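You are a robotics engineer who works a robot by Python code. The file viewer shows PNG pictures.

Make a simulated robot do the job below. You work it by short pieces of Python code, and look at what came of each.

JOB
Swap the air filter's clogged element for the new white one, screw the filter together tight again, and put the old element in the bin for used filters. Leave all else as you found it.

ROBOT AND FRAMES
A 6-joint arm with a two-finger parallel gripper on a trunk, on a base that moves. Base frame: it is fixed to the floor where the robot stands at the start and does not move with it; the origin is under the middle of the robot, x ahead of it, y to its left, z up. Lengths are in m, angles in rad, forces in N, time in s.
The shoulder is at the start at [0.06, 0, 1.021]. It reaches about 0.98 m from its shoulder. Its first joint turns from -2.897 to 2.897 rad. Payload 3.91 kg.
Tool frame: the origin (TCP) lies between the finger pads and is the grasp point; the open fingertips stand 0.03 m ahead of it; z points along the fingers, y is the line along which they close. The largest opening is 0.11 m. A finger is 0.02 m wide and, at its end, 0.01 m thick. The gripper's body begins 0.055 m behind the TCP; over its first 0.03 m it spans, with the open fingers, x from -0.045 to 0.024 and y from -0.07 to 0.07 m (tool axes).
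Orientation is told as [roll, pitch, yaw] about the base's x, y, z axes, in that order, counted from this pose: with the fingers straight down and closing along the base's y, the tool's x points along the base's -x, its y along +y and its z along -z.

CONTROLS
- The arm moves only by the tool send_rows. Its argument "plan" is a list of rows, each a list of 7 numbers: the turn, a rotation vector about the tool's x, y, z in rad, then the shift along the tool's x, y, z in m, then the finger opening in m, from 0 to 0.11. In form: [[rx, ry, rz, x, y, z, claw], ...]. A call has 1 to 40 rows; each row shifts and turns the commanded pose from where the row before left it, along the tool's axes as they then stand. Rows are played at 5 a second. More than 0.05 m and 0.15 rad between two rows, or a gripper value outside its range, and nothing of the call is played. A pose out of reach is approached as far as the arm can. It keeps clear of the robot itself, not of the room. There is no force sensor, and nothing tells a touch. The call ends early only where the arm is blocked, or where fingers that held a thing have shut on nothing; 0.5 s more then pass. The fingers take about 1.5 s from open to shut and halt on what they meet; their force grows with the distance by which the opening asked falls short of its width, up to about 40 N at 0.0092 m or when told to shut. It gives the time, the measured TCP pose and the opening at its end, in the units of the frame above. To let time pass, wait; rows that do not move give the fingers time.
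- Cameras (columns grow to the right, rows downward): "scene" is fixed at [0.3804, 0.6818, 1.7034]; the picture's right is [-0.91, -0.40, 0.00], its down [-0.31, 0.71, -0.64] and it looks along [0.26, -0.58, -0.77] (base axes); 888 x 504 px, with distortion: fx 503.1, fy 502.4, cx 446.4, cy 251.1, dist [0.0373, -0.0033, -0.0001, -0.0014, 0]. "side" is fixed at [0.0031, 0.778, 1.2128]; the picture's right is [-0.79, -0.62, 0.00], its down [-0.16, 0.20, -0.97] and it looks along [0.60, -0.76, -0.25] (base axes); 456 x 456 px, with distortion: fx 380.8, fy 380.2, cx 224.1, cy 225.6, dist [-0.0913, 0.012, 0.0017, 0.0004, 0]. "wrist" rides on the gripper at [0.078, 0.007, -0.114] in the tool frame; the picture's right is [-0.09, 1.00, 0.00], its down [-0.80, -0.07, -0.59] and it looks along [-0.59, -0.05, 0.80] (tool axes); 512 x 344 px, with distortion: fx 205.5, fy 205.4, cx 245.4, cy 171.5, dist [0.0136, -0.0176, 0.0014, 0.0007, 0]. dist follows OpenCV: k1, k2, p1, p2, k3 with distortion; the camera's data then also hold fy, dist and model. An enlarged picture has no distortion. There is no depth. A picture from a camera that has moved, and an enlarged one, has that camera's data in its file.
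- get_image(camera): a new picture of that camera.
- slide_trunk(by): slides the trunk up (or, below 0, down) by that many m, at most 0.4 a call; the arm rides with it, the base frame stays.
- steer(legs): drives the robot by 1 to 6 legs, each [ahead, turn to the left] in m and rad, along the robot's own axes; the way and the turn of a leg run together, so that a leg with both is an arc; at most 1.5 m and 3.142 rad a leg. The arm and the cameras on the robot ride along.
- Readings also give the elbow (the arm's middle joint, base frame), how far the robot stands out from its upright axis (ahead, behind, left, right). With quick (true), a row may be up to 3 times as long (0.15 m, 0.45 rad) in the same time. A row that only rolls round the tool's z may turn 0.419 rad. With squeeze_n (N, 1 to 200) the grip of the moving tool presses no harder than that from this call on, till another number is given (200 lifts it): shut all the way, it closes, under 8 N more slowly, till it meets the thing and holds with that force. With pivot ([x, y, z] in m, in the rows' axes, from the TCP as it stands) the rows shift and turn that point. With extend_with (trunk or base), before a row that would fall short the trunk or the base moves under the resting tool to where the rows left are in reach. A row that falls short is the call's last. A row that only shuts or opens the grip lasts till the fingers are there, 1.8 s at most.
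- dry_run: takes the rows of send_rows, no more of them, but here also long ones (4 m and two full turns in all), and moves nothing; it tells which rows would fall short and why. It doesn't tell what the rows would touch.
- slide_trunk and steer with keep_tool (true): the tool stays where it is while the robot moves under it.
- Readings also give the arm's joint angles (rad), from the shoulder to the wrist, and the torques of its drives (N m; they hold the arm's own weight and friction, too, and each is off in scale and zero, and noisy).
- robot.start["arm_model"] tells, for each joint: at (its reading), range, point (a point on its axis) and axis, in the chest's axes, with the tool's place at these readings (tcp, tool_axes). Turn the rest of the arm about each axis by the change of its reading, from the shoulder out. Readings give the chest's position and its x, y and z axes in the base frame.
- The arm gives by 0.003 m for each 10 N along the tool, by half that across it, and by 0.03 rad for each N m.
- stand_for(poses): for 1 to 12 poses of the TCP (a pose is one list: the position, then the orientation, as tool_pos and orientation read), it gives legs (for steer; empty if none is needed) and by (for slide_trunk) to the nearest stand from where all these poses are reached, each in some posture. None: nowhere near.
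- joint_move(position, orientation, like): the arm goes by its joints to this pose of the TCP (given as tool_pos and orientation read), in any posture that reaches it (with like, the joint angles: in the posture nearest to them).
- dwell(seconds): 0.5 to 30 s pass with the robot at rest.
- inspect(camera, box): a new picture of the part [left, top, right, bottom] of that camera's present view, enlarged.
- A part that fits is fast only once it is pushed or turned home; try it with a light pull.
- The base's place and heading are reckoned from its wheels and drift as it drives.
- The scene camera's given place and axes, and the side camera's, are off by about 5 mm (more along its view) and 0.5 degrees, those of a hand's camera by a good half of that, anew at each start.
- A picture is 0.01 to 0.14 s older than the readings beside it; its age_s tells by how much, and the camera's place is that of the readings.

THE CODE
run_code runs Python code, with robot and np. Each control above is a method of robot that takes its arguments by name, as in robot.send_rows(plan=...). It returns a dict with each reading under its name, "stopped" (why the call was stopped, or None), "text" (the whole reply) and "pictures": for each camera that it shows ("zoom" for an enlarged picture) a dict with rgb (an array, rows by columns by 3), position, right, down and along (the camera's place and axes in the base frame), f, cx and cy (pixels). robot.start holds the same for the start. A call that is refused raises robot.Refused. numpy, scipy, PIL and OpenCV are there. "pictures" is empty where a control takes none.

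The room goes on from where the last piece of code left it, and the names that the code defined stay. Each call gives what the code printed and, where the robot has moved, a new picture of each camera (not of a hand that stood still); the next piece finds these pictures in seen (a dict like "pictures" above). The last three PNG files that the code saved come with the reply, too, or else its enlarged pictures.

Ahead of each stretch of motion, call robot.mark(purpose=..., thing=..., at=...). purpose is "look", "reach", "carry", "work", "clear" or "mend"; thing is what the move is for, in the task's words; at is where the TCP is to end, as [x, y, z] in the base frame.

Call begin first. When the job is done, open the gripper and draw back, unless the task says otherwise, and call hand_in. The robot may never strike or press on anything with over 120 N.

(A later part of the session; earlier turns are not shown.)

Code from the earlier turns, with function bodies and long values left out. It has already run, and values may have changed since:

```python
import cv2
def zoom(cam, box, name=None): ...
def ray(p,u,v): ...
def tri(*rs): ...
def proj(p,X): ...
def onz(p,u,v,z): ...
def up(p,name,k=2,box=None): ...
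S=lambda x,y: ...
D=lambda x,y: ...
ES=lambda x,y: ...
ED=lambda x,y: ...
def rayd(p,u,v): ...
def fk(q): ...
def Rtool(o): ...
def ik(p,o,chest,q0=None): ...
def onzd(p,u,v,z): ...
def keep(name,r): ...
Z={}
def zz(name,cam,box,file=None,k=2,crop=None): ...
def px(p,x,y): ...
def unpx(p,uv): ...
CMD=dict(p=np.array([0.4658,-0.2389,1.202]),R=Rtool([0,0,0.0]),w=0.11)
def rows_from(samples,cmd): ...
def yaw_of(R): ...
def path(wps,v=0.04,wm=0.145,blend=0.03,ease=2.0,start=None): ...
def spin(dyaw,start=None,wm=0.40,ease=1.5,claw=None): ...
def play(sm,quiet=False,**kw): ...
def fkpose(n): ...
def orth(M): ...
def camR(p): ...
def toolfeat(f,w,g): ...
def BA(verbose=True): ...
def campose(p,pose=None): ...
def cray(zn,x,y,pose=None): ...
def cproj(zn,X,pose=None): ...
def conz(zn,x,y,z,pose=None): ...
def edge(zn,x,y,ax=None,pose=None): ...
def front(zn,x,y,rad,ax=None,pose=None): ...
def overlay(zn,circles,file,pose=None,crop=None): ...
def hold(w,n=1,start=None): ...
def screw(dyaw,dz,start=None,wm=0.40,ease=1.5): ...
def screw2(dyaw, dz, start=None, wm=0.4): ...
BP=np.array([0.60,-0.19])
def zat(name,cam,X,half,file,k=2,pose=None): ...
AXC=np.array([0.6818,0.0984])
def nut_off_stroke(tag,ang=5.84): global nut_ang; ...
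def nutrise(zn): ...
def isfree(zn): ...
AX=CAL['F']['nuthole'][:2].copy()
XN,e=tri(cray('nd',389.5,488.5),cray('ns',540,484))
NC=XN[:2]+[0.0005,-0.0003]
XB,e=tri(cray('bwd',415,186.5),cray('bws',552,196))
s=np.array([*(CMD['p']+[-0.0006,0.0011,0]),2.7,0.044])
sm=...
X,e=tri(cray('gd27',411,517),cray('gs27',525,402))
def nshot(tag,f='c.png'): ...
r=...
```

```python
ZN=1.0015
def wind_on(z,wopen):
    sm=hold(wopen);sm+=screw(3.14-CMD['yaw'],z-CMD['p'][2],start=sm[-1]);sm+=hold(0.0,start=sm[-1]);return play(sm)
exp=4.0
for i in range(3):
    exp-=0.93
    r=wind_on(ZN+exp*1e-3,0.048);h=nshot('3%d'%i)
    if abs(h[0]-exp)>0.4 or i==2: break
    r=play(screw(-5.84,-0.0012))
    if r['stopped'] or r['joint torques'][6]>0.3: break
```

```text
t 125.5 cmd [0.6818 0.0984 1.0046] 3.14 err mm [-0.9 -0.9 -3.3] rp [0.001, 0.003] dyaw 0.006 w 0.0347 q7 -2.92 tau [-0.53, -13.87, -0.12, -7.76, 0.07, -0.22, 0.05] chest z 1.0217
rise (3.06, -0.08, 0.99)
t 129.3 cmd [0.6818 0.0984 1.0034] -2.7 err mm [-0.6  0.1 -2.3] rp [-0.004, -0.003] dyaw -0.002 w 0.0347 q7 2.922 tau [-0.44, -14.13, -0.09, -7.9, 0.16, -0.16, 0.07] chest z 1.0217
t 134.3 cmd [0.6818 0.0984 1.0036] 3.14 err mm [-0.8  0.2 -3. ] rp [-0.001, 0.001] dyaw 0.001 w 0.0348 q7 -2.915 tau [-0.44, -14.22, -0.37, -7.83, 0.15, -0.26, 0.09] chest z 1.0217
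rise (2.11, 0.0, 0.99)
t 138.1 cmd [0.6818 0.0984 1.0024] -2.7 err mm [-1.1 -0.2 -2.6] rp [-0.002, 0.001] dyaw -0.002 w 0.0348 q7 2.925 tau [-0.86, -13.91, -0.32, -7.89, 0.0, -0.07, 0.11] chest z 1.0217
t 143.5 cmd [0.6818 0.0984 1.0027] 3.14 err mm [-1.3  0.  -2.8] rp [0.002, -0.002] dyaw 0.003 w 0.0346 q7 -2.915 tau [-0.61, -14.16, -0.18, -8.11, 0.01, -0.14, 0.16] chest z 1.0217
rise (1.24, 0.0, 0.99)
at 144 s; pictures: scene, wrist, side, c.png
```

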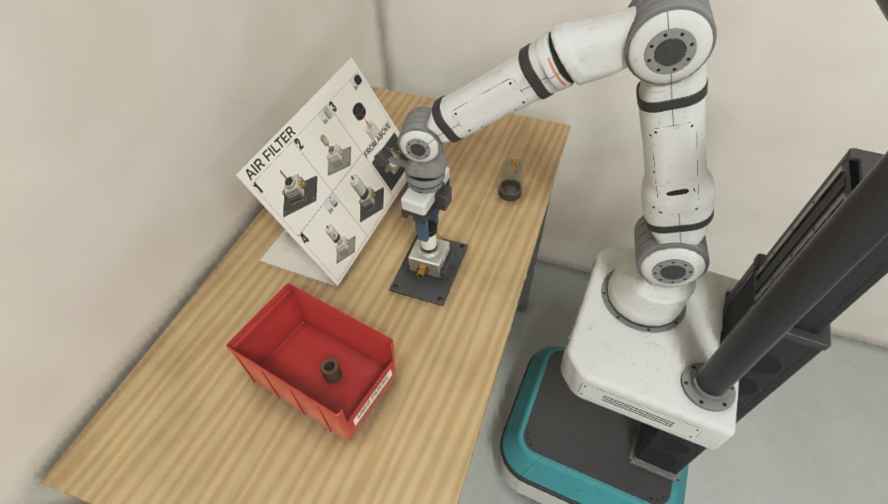

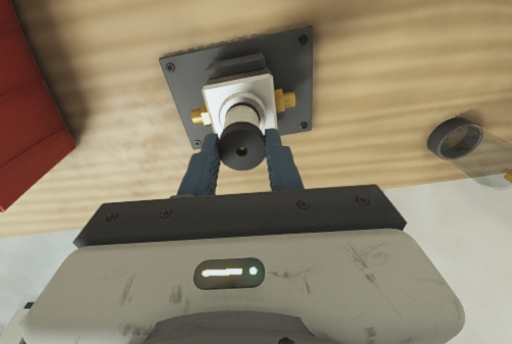

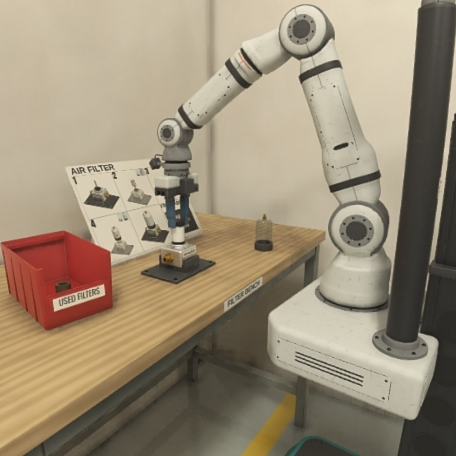

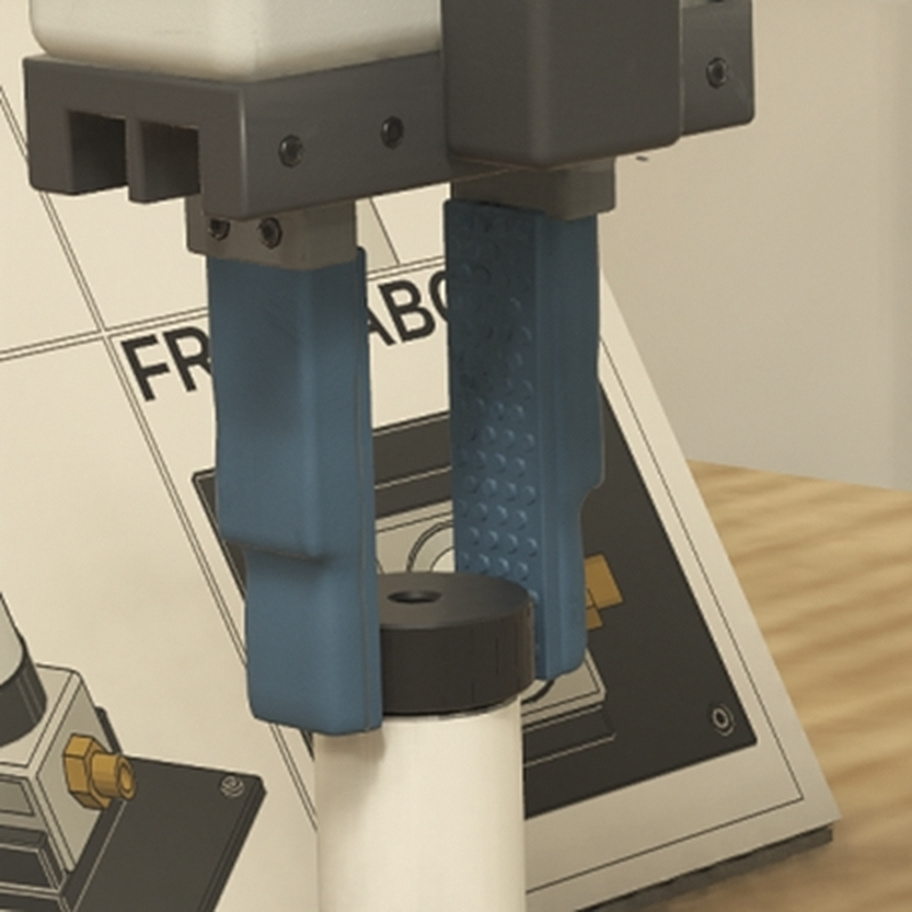

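```python
r=play(screw(-5.84,-0.0009));keep('p33',r);print(fkpose('p33')[0])
if r['joint torques'][6]<0.25:
    sm=hold(0.048);sm+=screw(3.6,0.002,start=sm[-1]);sm+=hold(0.0,start=sm[-1]);sm+=screw(-1.4,-0.0002,start=sm[-1])
    r=play(sm);keep('p34',r);print(fkpose('p34')[0]);nshot('34')
    zz('w34','wrist',[200,105,285,180],'a.png',2)
```

```text
t 147.3 cmd [0.6818 0.0984 1.0018] -2.7 err mm [-1.3 -0.4 -3.1] rp [0.006, -0.003] dyaw 0.001 w 0.0346 q7 2.927 tau [-1.96, -12.8, -0.11, -6.74, 0.54, 0.01, 0.07] chest z 1.0217
[0.6812 0.0984 0.9995]
t 152.5 cmd [0.6818 0.0984 1.0036] -0.5 err mm [-0.9 -0.9 -4.1] rp [0.004, -0.001] dyaw -0.004 w 0.0348 q7 0.726 tau [-1.73, -14.82, -0.14, -6.76, 0.41, 0.26, 0.02] chest z 1.0218
[0.6812 0.0987 1.    ]
rise (0.06, 0.15, 0.97)
at 152 s; pictures: scene, wrist, side, c.png, a.png
```

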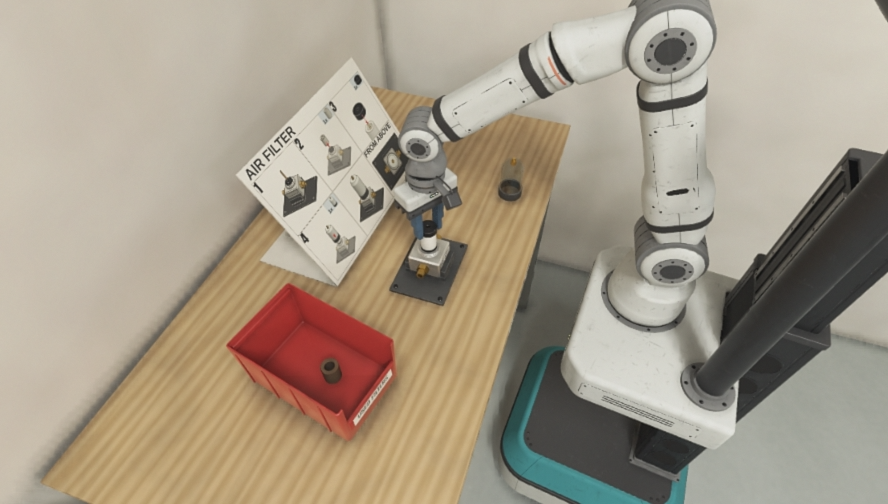

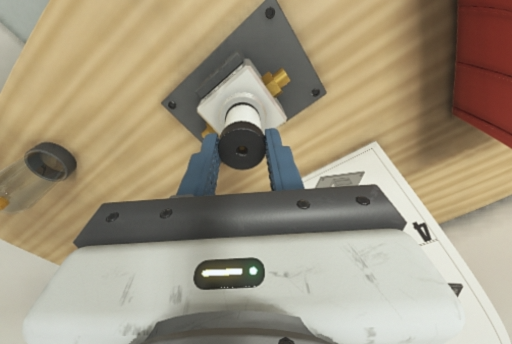

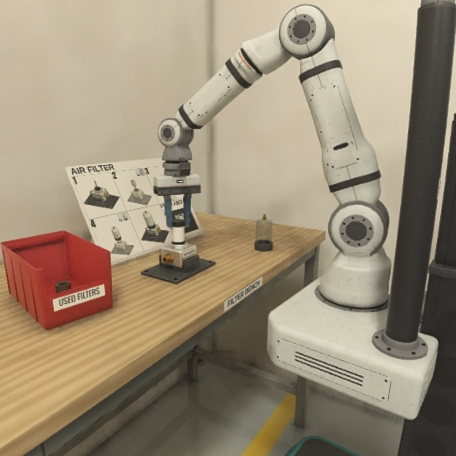

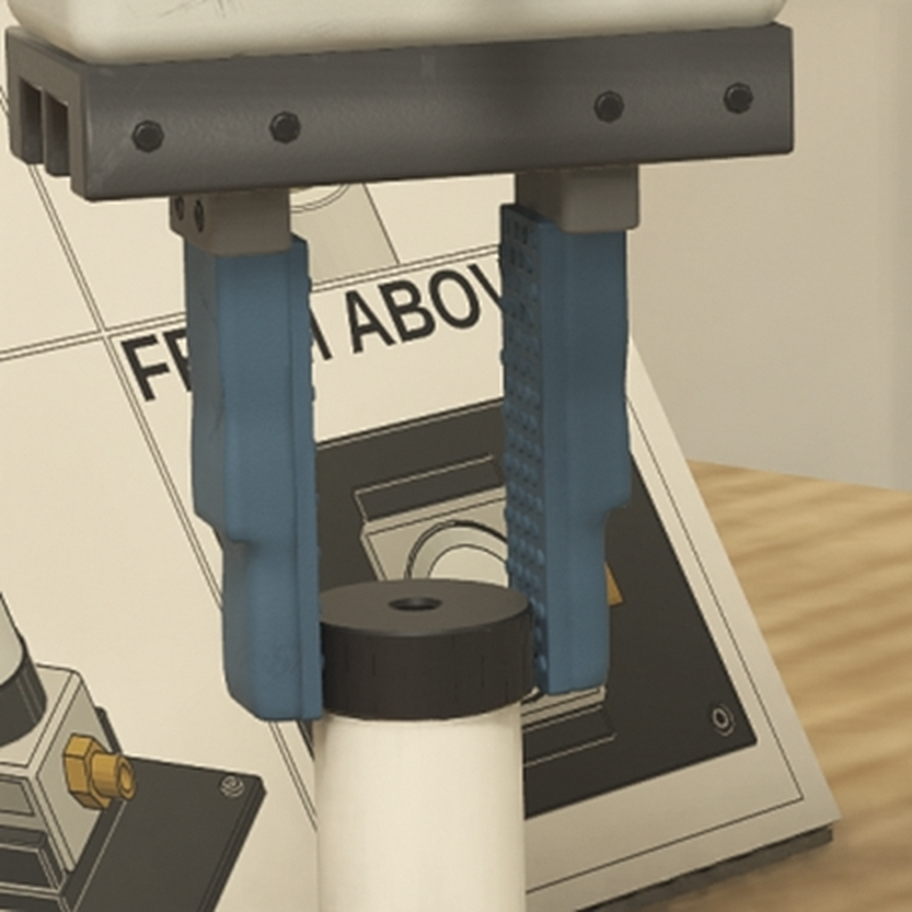

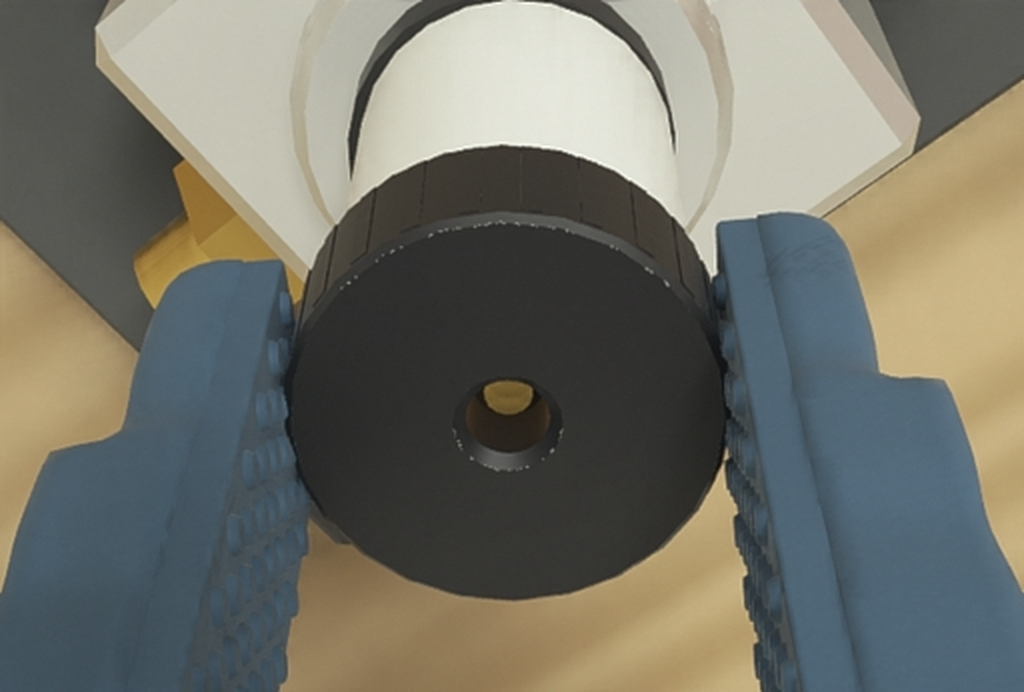

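```python
def nudge(a,**kw):
    s=np.array([*CMD['p'],CMD['yaw']-a,CMD['w']]);return play([s],**kw)
r=play(spin(-0.25,wm=0.15),squeeze_n=25)
for i in range(6):
    if r['stopped'] or r['joint torques'][6]>0.36: break
    r=nudge(0.07)
zz('w35','wrist',[200,105,285,180],'a.png',2);nshot('35')
```

```text
t 153.5 cmd [0.6818 0.0984 1.0036] -0.75 err mm [-0.9 -0.9 -4.1] rp [0.0, 0.0] dyaw 0.004 w 0.0349 q7 0.97 tau [-2.04, -14.92, -0.2, -8.72, 0.57, -0.09, 0.13] chest z 1.0216
t 154.1 cmd [0.6818 0.0984 1.0036] -0.82 err mm [-1.  -0.9 -4.1] rp [-0.001, -0.002] dyaw 0.004 w 0.0349 q7 1.044 tau [-1.7, -15.62, -0.09, -8.57, 0.83, -0.28, 0.22] chest z 1.0217
t 154.6 cmd [0.6818 0.0984 1.0036] -0.89 err mm [-1.  -0.9 -4.1] rp [0.0, -0.001] dyaw 0.003 w 0.0349 q7 1.114 tau [-1.85, -15.54, -0.24, -8.75, 0.71, -0.11, 0.26] chest z 1.0217
t 155.2 cmd [0.6818 0.0984 1.0036] -0.96 err mm [-1.  -0.9 -4.1] rp [0.001, -0.001] dyaw 0.007 w 0.0349 q7 1.18 tau [-0.58, -15.17, -0.17, -9.0, 0.12, -0.15, 0.27] chest z 1.0217
t 155.8 cmd [0.6818 0.0984 1.0036] -1.03 err mm [-1.  -0.9 -4.2] rp [0.0, -0.002] dyaw 0.01 w 0.0349 q7 1.248 tau [-1.7, -15.29, -0.1, -9.46, 0.72, 0.15, 0.36] chest z 1.0217
t 156.9 cmd [0.6818 0.0984 1.0036] -1.1 err mm [-1.  -0.9 -4.1] rp [-0.001, -0.002] dyaw 0.009 w 0.0349 q7 1.318 tau [-0.28, -16.54, -0.22, -10.64, 0.24, 0.3, 0.35] chest z 1.0217
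t 157.5 cmd [0.6818 0.0984 1.0036] -1.17 err mm [-1.  -0.9 -4.1] rp [-0.002, -0.001] dyaw 0.013 w 0.0349 q7 1.382 tau [-0.36, -16.21, -0.37, -10.43, 0.29, -0.04, 0.42] chest z 1.0217
rise (-0.01, 0.15, 0.94)
at 157 s; pictures: scene, wrist, side, a.png, c.png
```

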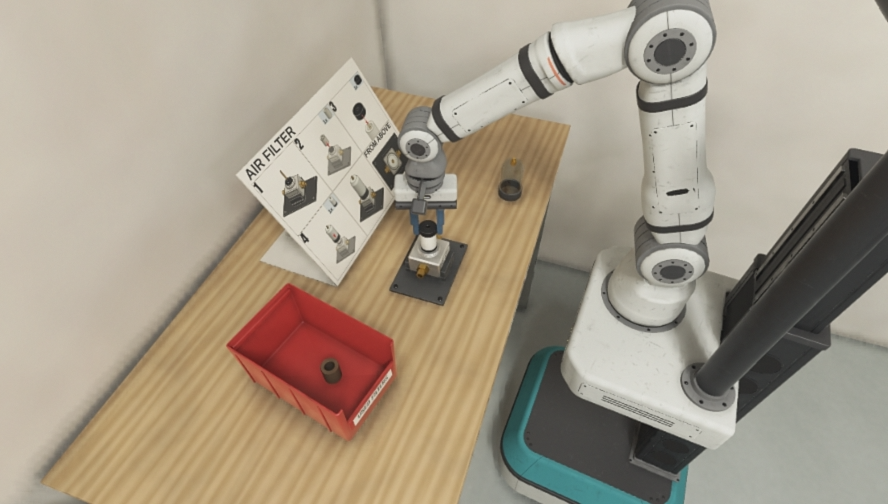

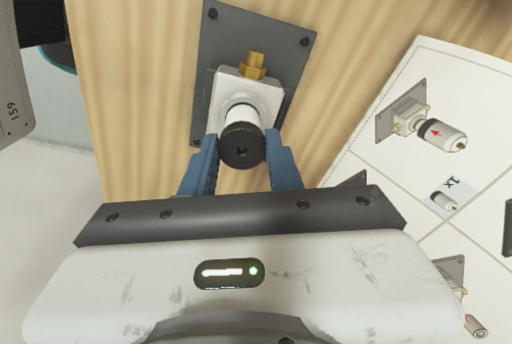

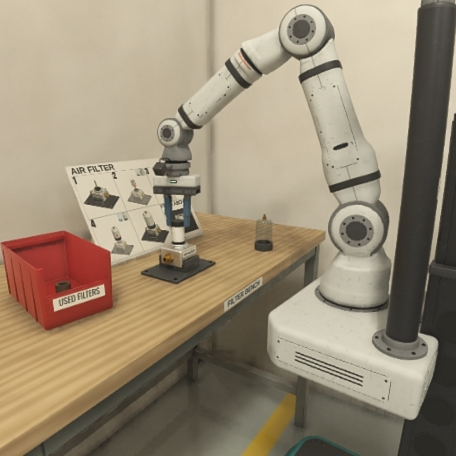

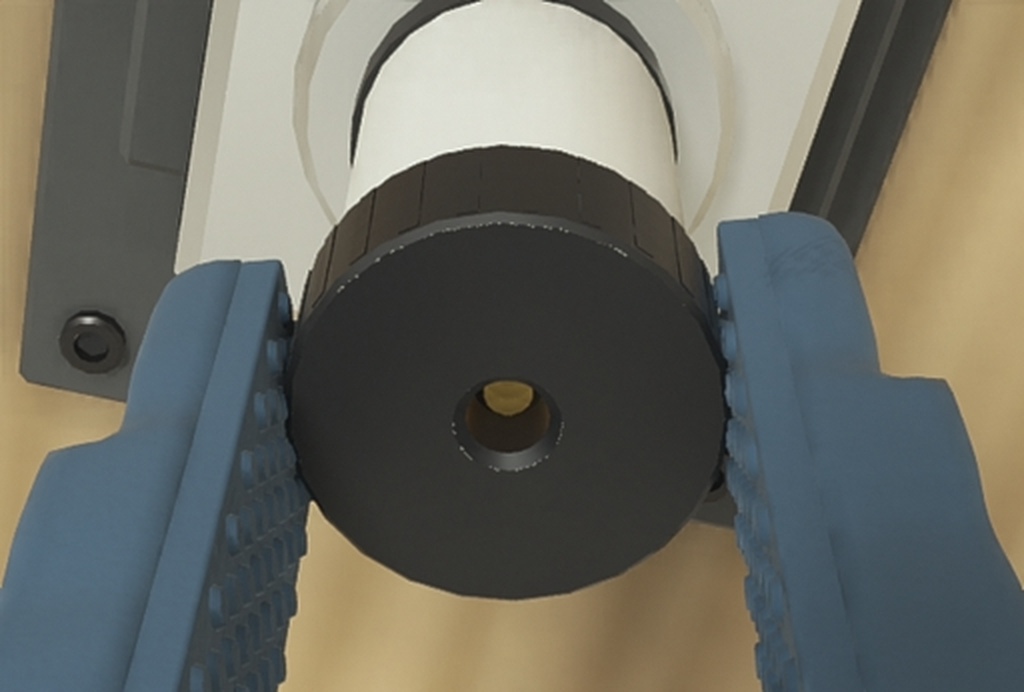

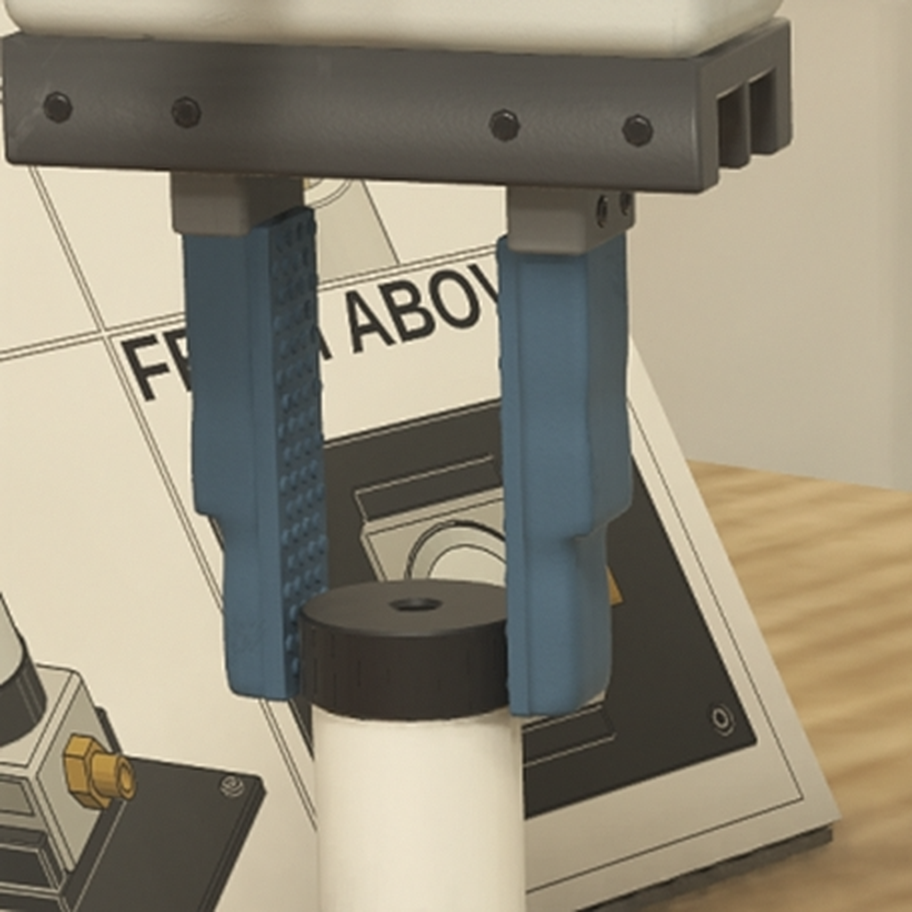

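```python
robot.mark(purpose='clear',thing="nut that holds the element",at=[*map(float,AXC),1.05])
r=play(hold(0.056),squeeze_n=200);keep('p36',r);a=fkpose('p36')[0];print(a,r['tool_pos'])
CMD['p'][2]=(2*a[2]+r['tool_pos'][2])/3+0.0005
BC=XB[:2]+[0.0003,-0.0003]
robot.mark(purpose='reach',thing="air filter's bowl",at=[*map(float,BC),0.9135])
sm=path([(*AXC,1.06,-1.0,0.065,0.03),(0.607,-0.17,1.045,0.2,0.078,0.045),(*BC,0.99,0.3,0.078,0.035),(*BC,0.9135,0.3,0.074,0.025)],blend=0.025)
r=play(sm);keep('p37',r);print(fkpose('p37')[0])
zz('w37','wrist',[160,70,330,200],'a.png',2)
zat('gd37','side',[*BP,0.92],0.08,'b.png')
zat('gs37','scene',[*BP,0.92],0.08,'c.png')
```

```text
t 158.8 cmd [0.6818 0.0984 1.0036] -1.17 err mm [-0.6 -0.8 -3.6] rp [-0.001, -0.002] dyaw 0.004 w 0.0562 q7 1.393 tau [-0.34, -13.98, -0.28, -7.78, 0.1, -0.14, 0.13] chest z 1.0217
[0.6823 0.0982 1.001 ] [0.6812, 0.0976, 1.0]
t 162.7 cmd [ 0.6009 -0.1899  0.9135] 0.3 err mm [-0.7 -0.6 -2. ] rp [0.006, -0.002] dyaw 0.006 w 0.0743 q7 -0.81 tau [-0.17, -13.82, -0.25, -6.09, 0.14, -0.1, 0.07] chest z 1.0217
[ 0.6009 -0.1902  0.9127]
at 163 s; pictures: scene, wrist, side, a.png, b.png, c.png
```

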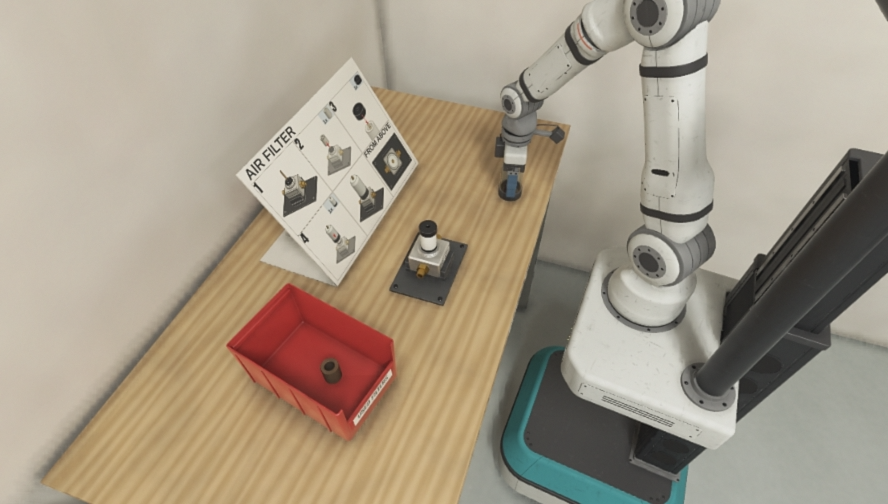

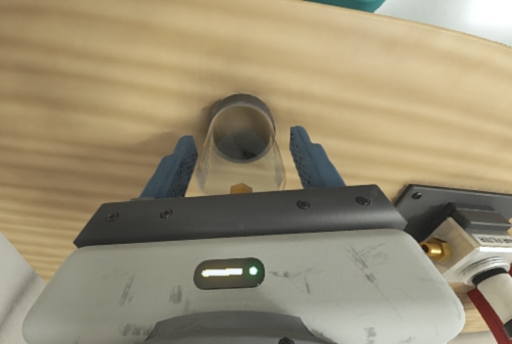

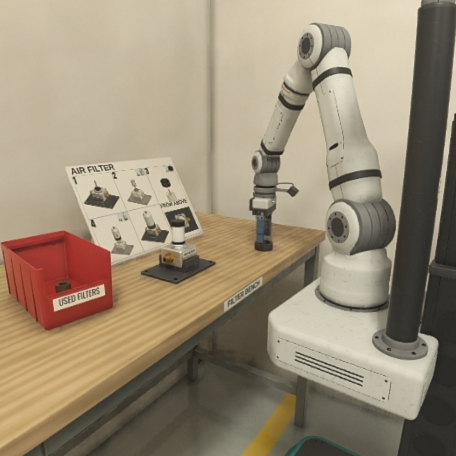

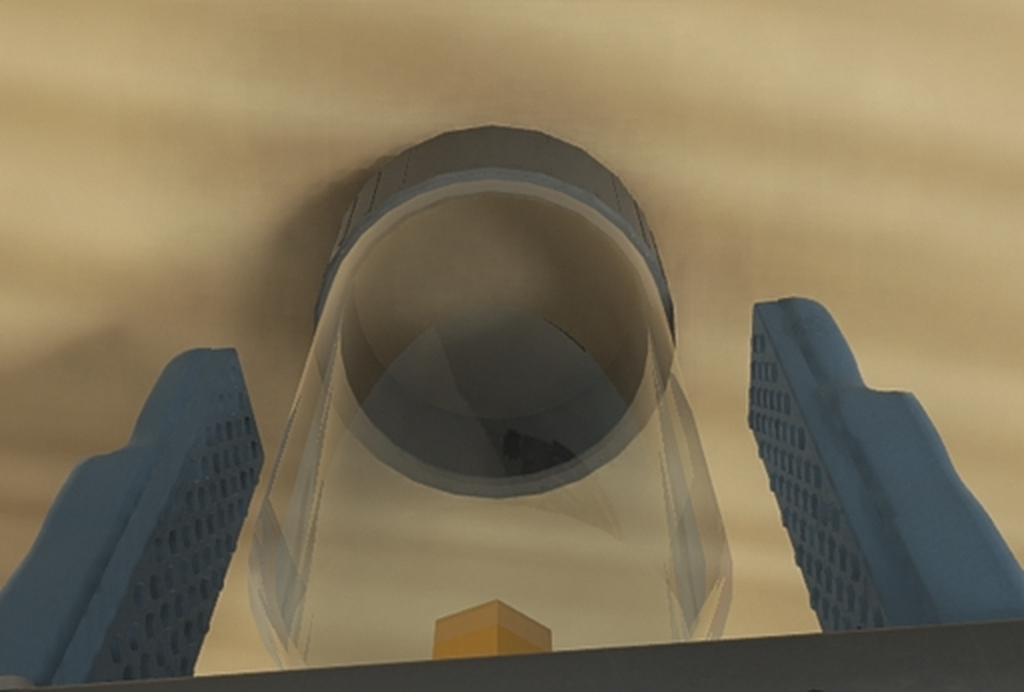

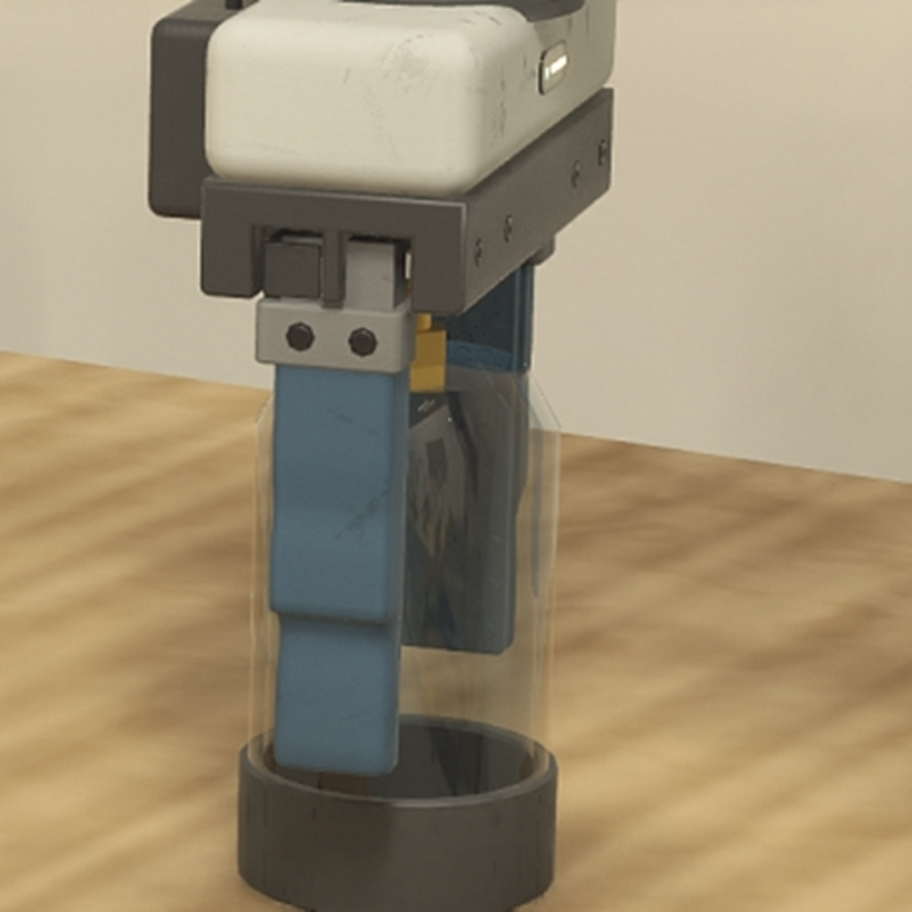

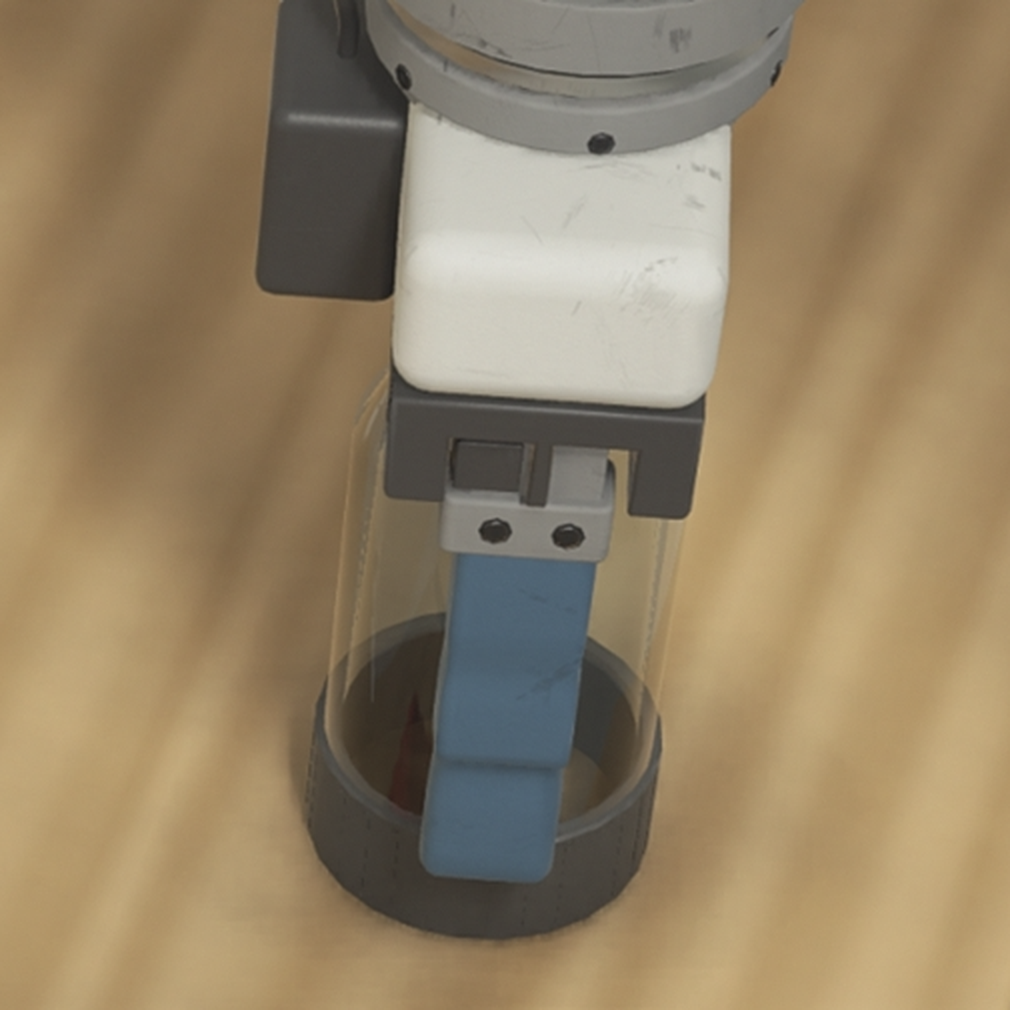

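```python
r=play(hold(0.0))
robot.mark(purpose='carry',thing="air filter's bowl",at=[*map(float,AXC),0.985])
sm=path([(*BC,1.0,0.55,0,0.035),(0.625,-0.10,1.085,1.2,0,0.045),(*AXC,1.095,2.2,0,0.04),(*AXC,1.04,2.3,0,0.025),(*AXC,0.994,2.3,0,0.02)],blend=0.025)
print(np.array(sm)[-10:])
r=play(sm);keep('p38',r);print(fkpose('p38')[0])
zz('w38','wrist',[160,70,330,200],'a.png',2)
zz('gd38','side',[140,180,215,255],'b.png')
zz('gs38','scene',[390,190,470,274],'c.png')
```

```text
t 164.1 cmd [ 0.6009 -0.1899  0.9135] 0.3 err mm [-0.3 -0.6 -1.9] rp [0.003, -0.003] dyaw 0.005 w 0.0531 q7 -0.806 tau [-0.41, -13.92, -0.35, -6.59, 0.06, -0.09, 0.11] chest z 1.0217
[[ 0.6503 -0.0117  1.0895  1.6453  0.    ]
 [ 0.6584  0.0167  1.0909  1.7884  0.    ]
 [ 0.6665  0.0451  1.0923  1.9315  0.    ]
 [ 0.6747  0.0735  1.0937  2.0746  0.    ]
 [ 0.6812  0.0965  1.0821  2.2135  0.    ]
 [ 0.6818  0.0984  1.0569  2.2681  0.    ]
 [ 0.6818  0.0984  1.0342  2.2938  0.    ]
 [ 0.6818  0.0984  1.0137  2.3     0.    ]
 [ 0.6818  0.0984  0.9989  2.3     0.    ]
 [ 0.6818  0.0984  0.994   2.3     0.    ]]
t 168.5 cmd [0.6818 0.0984 0.994 ] 2.3 err mm [ 0.1 -0.2 -1.3] rp [0.002, -0.002] dyaw -0.002 w 0.0531 q7 -2.073 tau [-0.72, -14.83, -0.13, -8.44, 0.01, -0.13, 0.12] chest z 1.0217
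[0.6831 0.0988 0.9937]
at 169 s; pictures: scene, wrist, side, a.png, b.png, c.png
```

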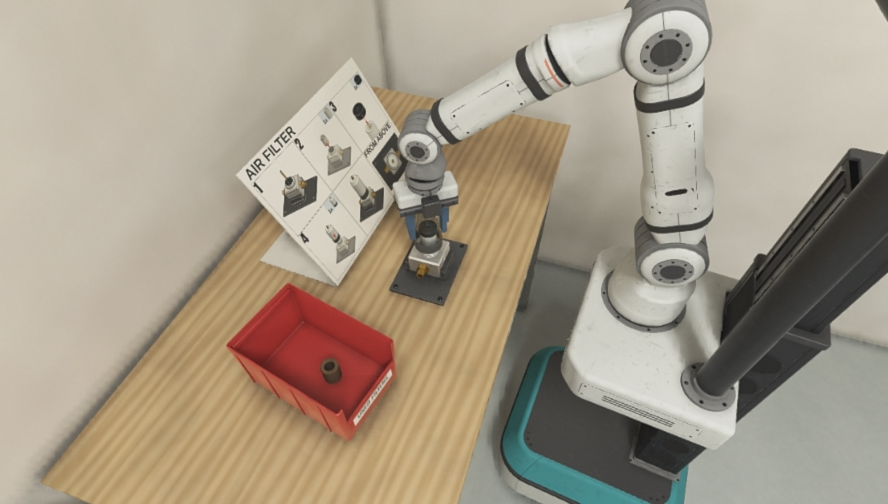

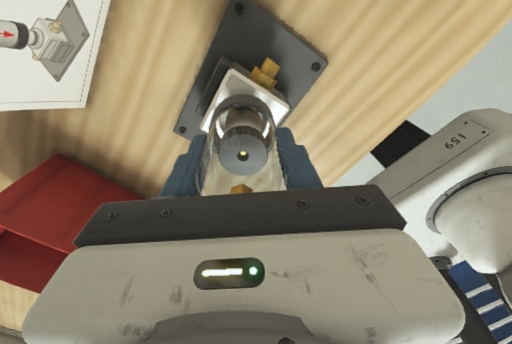

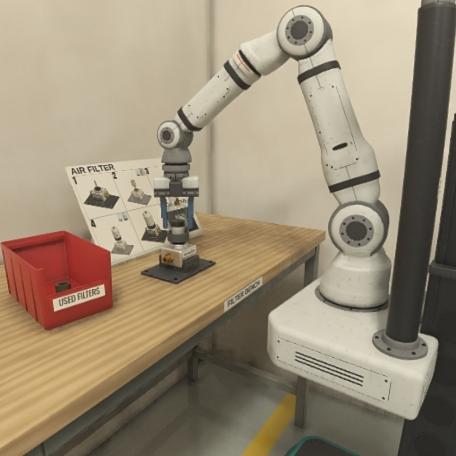

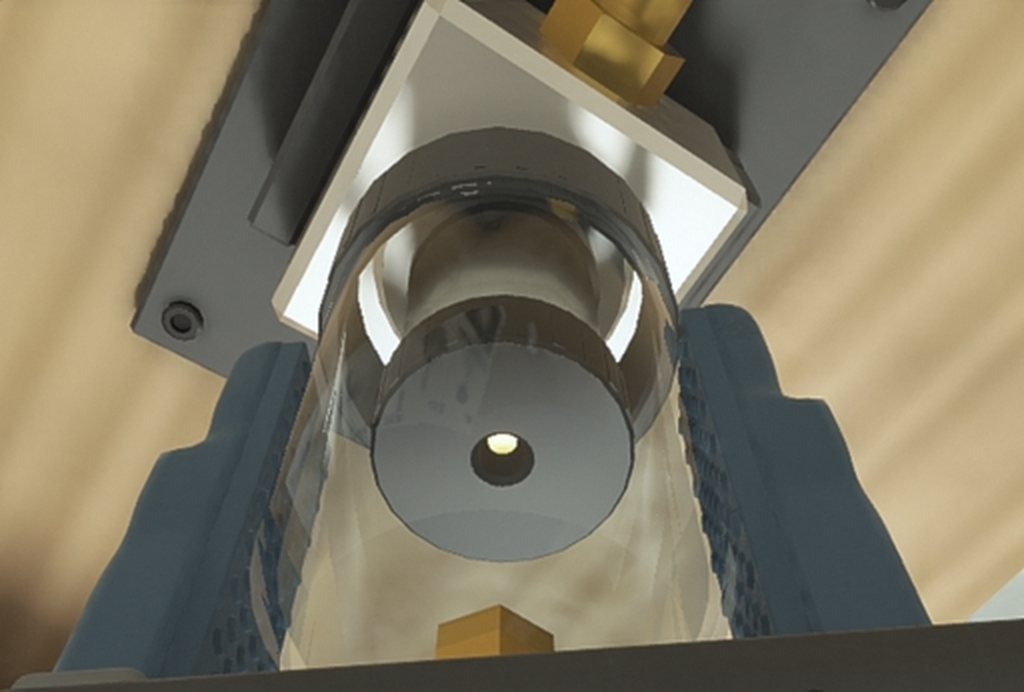

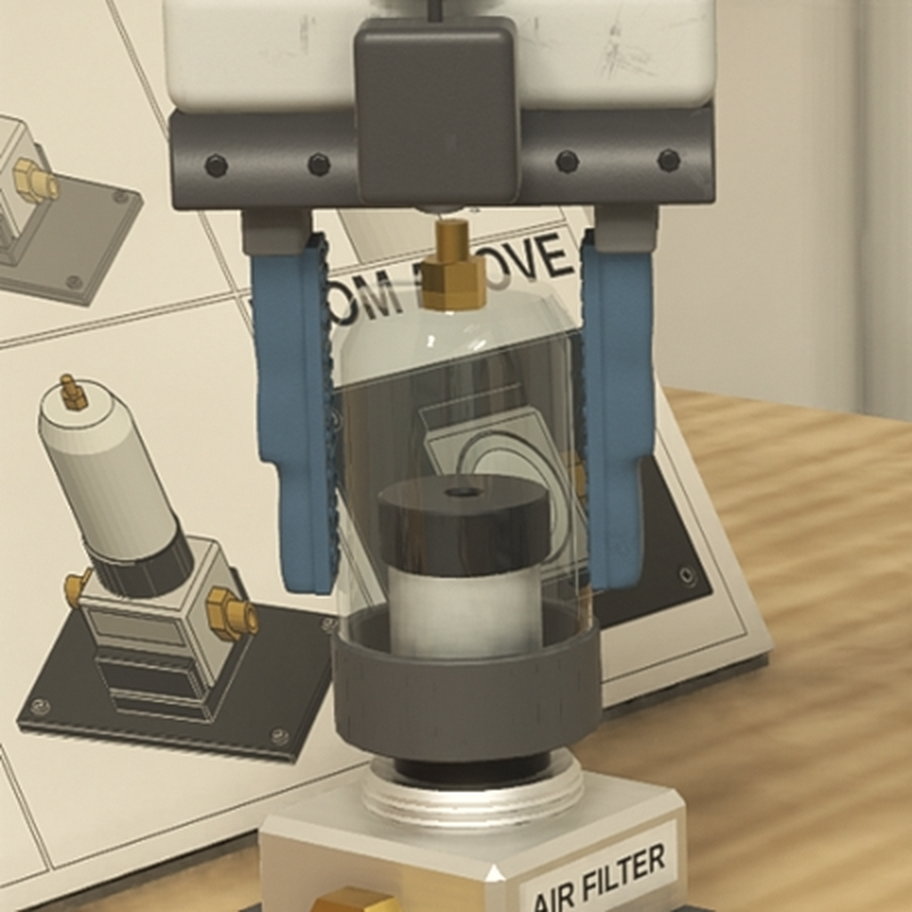

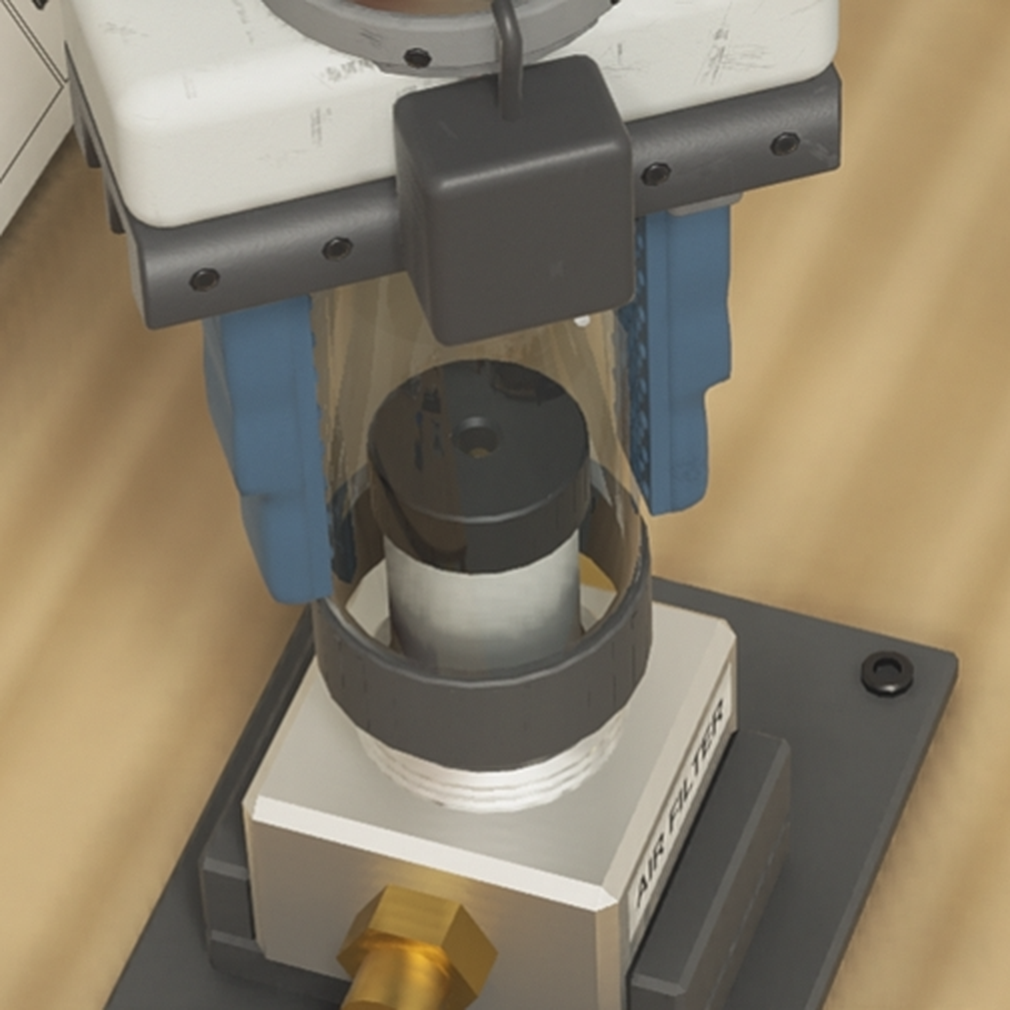

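```python
print('now',edge('gd38',333.5,700),edge('gd38',601,700),edge('gs38',315,630),edge('gs38',652,630),front('gd38',468,761,.0288),front('gs38',486,770,.0288))
print('orig',edge('gd3',338,770),edge('gd3',606,770),edge('gs3',322,690),edge('gs3',658,690),front('gd3',472,838,.0288),front('gs3',492,832,.0288))
def ringz(zn):
    g=cv2.cvtColor(Z[zn]['rgb'],cv2.COLOR_RGB2GRAY).astype(float)[:,228:244].mean(1)
    d=np.diff(g);i=385+np.argmax(d[385:430]>12);w=np.clip(d[i-1:i+3],0,None);y=(w*(np.arange(i-1,i+3)+.5)).sum()/w.sum()
    return front(zn,472,2*y+.5,.0288)
print([ringz(n) for n in('gd3','gd5','gd6','gd7','gd8','gd9a')])
AXC=AXC+[-0.0008,0.0]
r=play(path([(*AXC,0.9808,2.3,0,0.005)]));keep('p39',r);print(fkpose('p39')[0])
zz('gd39','side',[140,180,215,255],'b.png');print(ringz('gd39'))
zz('gs39','scene',[390,190,470,274],'c.png')
```

```text
now (-0.0289, 0.9388) (0.0282, 0.9368) (-0.029, 0.9387) (0.028, 0.9341) 0.9325 0.9327
orig (-0.0285, 0.9231) (0.0289, 0.921) (-0.0287, 0.9228) (0.0288, 0.9183) 0.9156 0.9161
[0.915, 0.9156, 0.9177, 0.9206, 0.9206, 0.9206]
t 169.6 cmd [0.681  0.0984 0.9808] 2.3 err mm [ 1.1 -0.1  2.3] rp [0.002, 0.0] dyaw -0.004 w 0.0531 q7 -2.072 tau [-0.95, -11.33, -0.13, -5.5, 0.1, -0.23, 0.05] chest z 1.0212
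[0.6822 0.0983 0.9829]
0.921
at 170 s; pictures: scene, wrist, side, b.png, c.png
```

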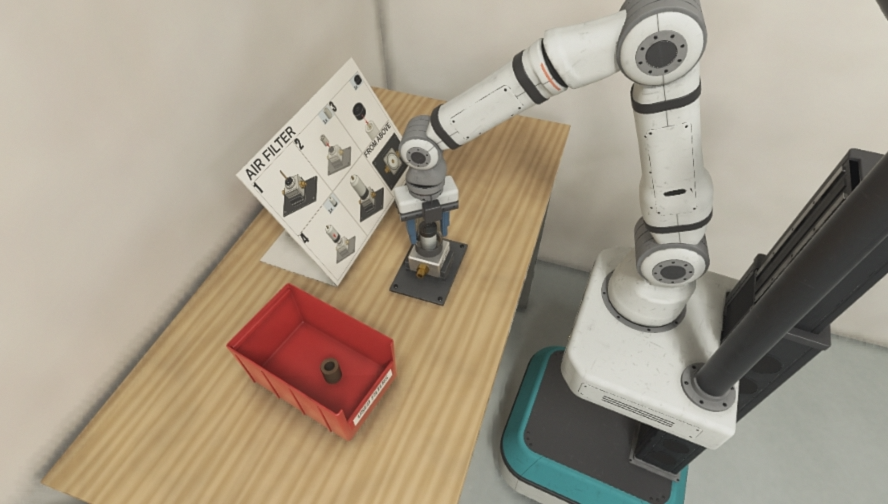

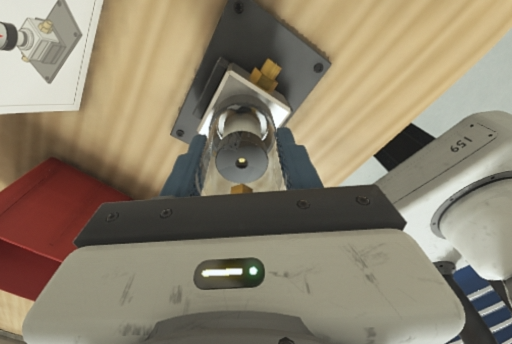

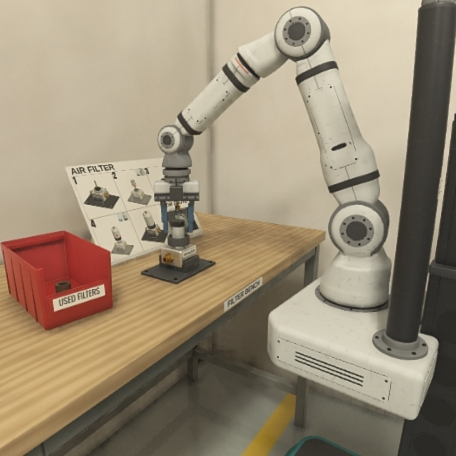

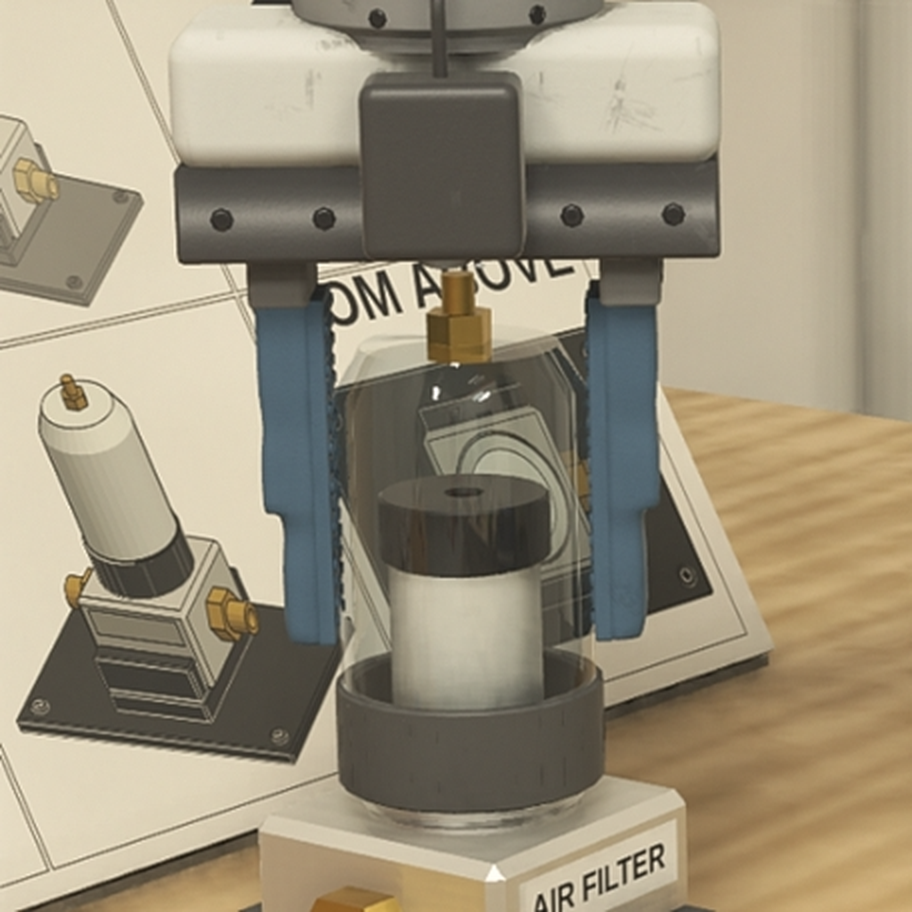

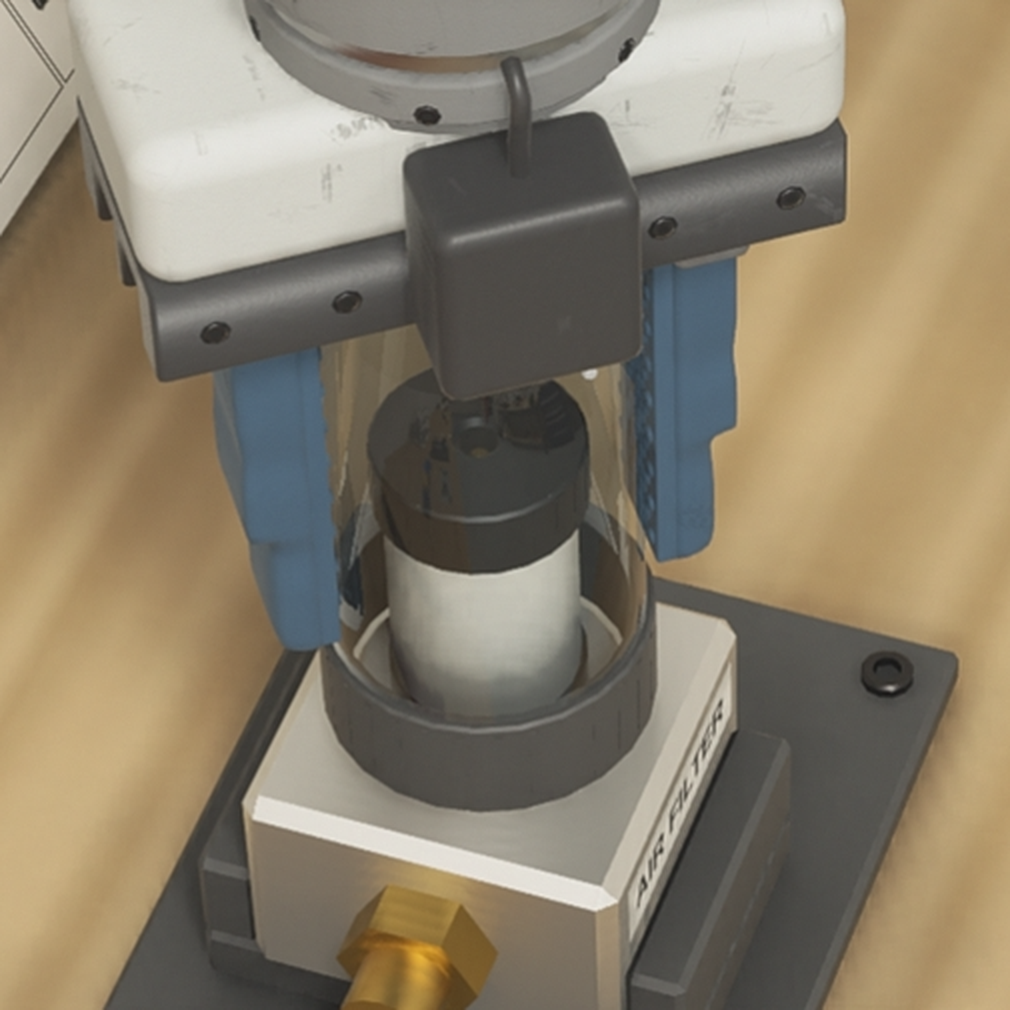

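```python
robot.mark(purpose='work',thing="air filter's bowl",at=[*map(float,AXC),0.977])
def bshot(tag,f='b.png'):
    zz('gd'+tag,'side',[140,180,215,255],f);h=(ringz('gd'+tag)-0.915)*1e3;print('bowl up',round(h,2));return h
r=play(screw(-5.0,-0.0012));keep('p40',r);print(fkpose('p40')[0]);h=bshot('40','a.png')
if abs(h-3.6)<0.4 and not r['stopped']:
    r=wind_on(0.9815,0.068);keep('p41',r);print(fkpose('p41')[0])
    r=play(screw(-5.84,-0.0028));keep('p42',r);print(fkpose('p42')[0]);h=bshot('42')
```

```text
t 173.0 cmd [0.681  0.0984 0.9796] -2.7 err mm [0.4 1.5 1.1] rp [0.001, 0.001] dyaw 0.002 w 0.0531 q7 2.923 tau [-0.2, -11.99, -0.23, -5.25, 0.04, 0.34, 0.17] chest z 1.021
[0.6819 0.0982 0.9803]
bowl up 3.0
at 173 s; pictures: scene, wrist, side, a.png
```

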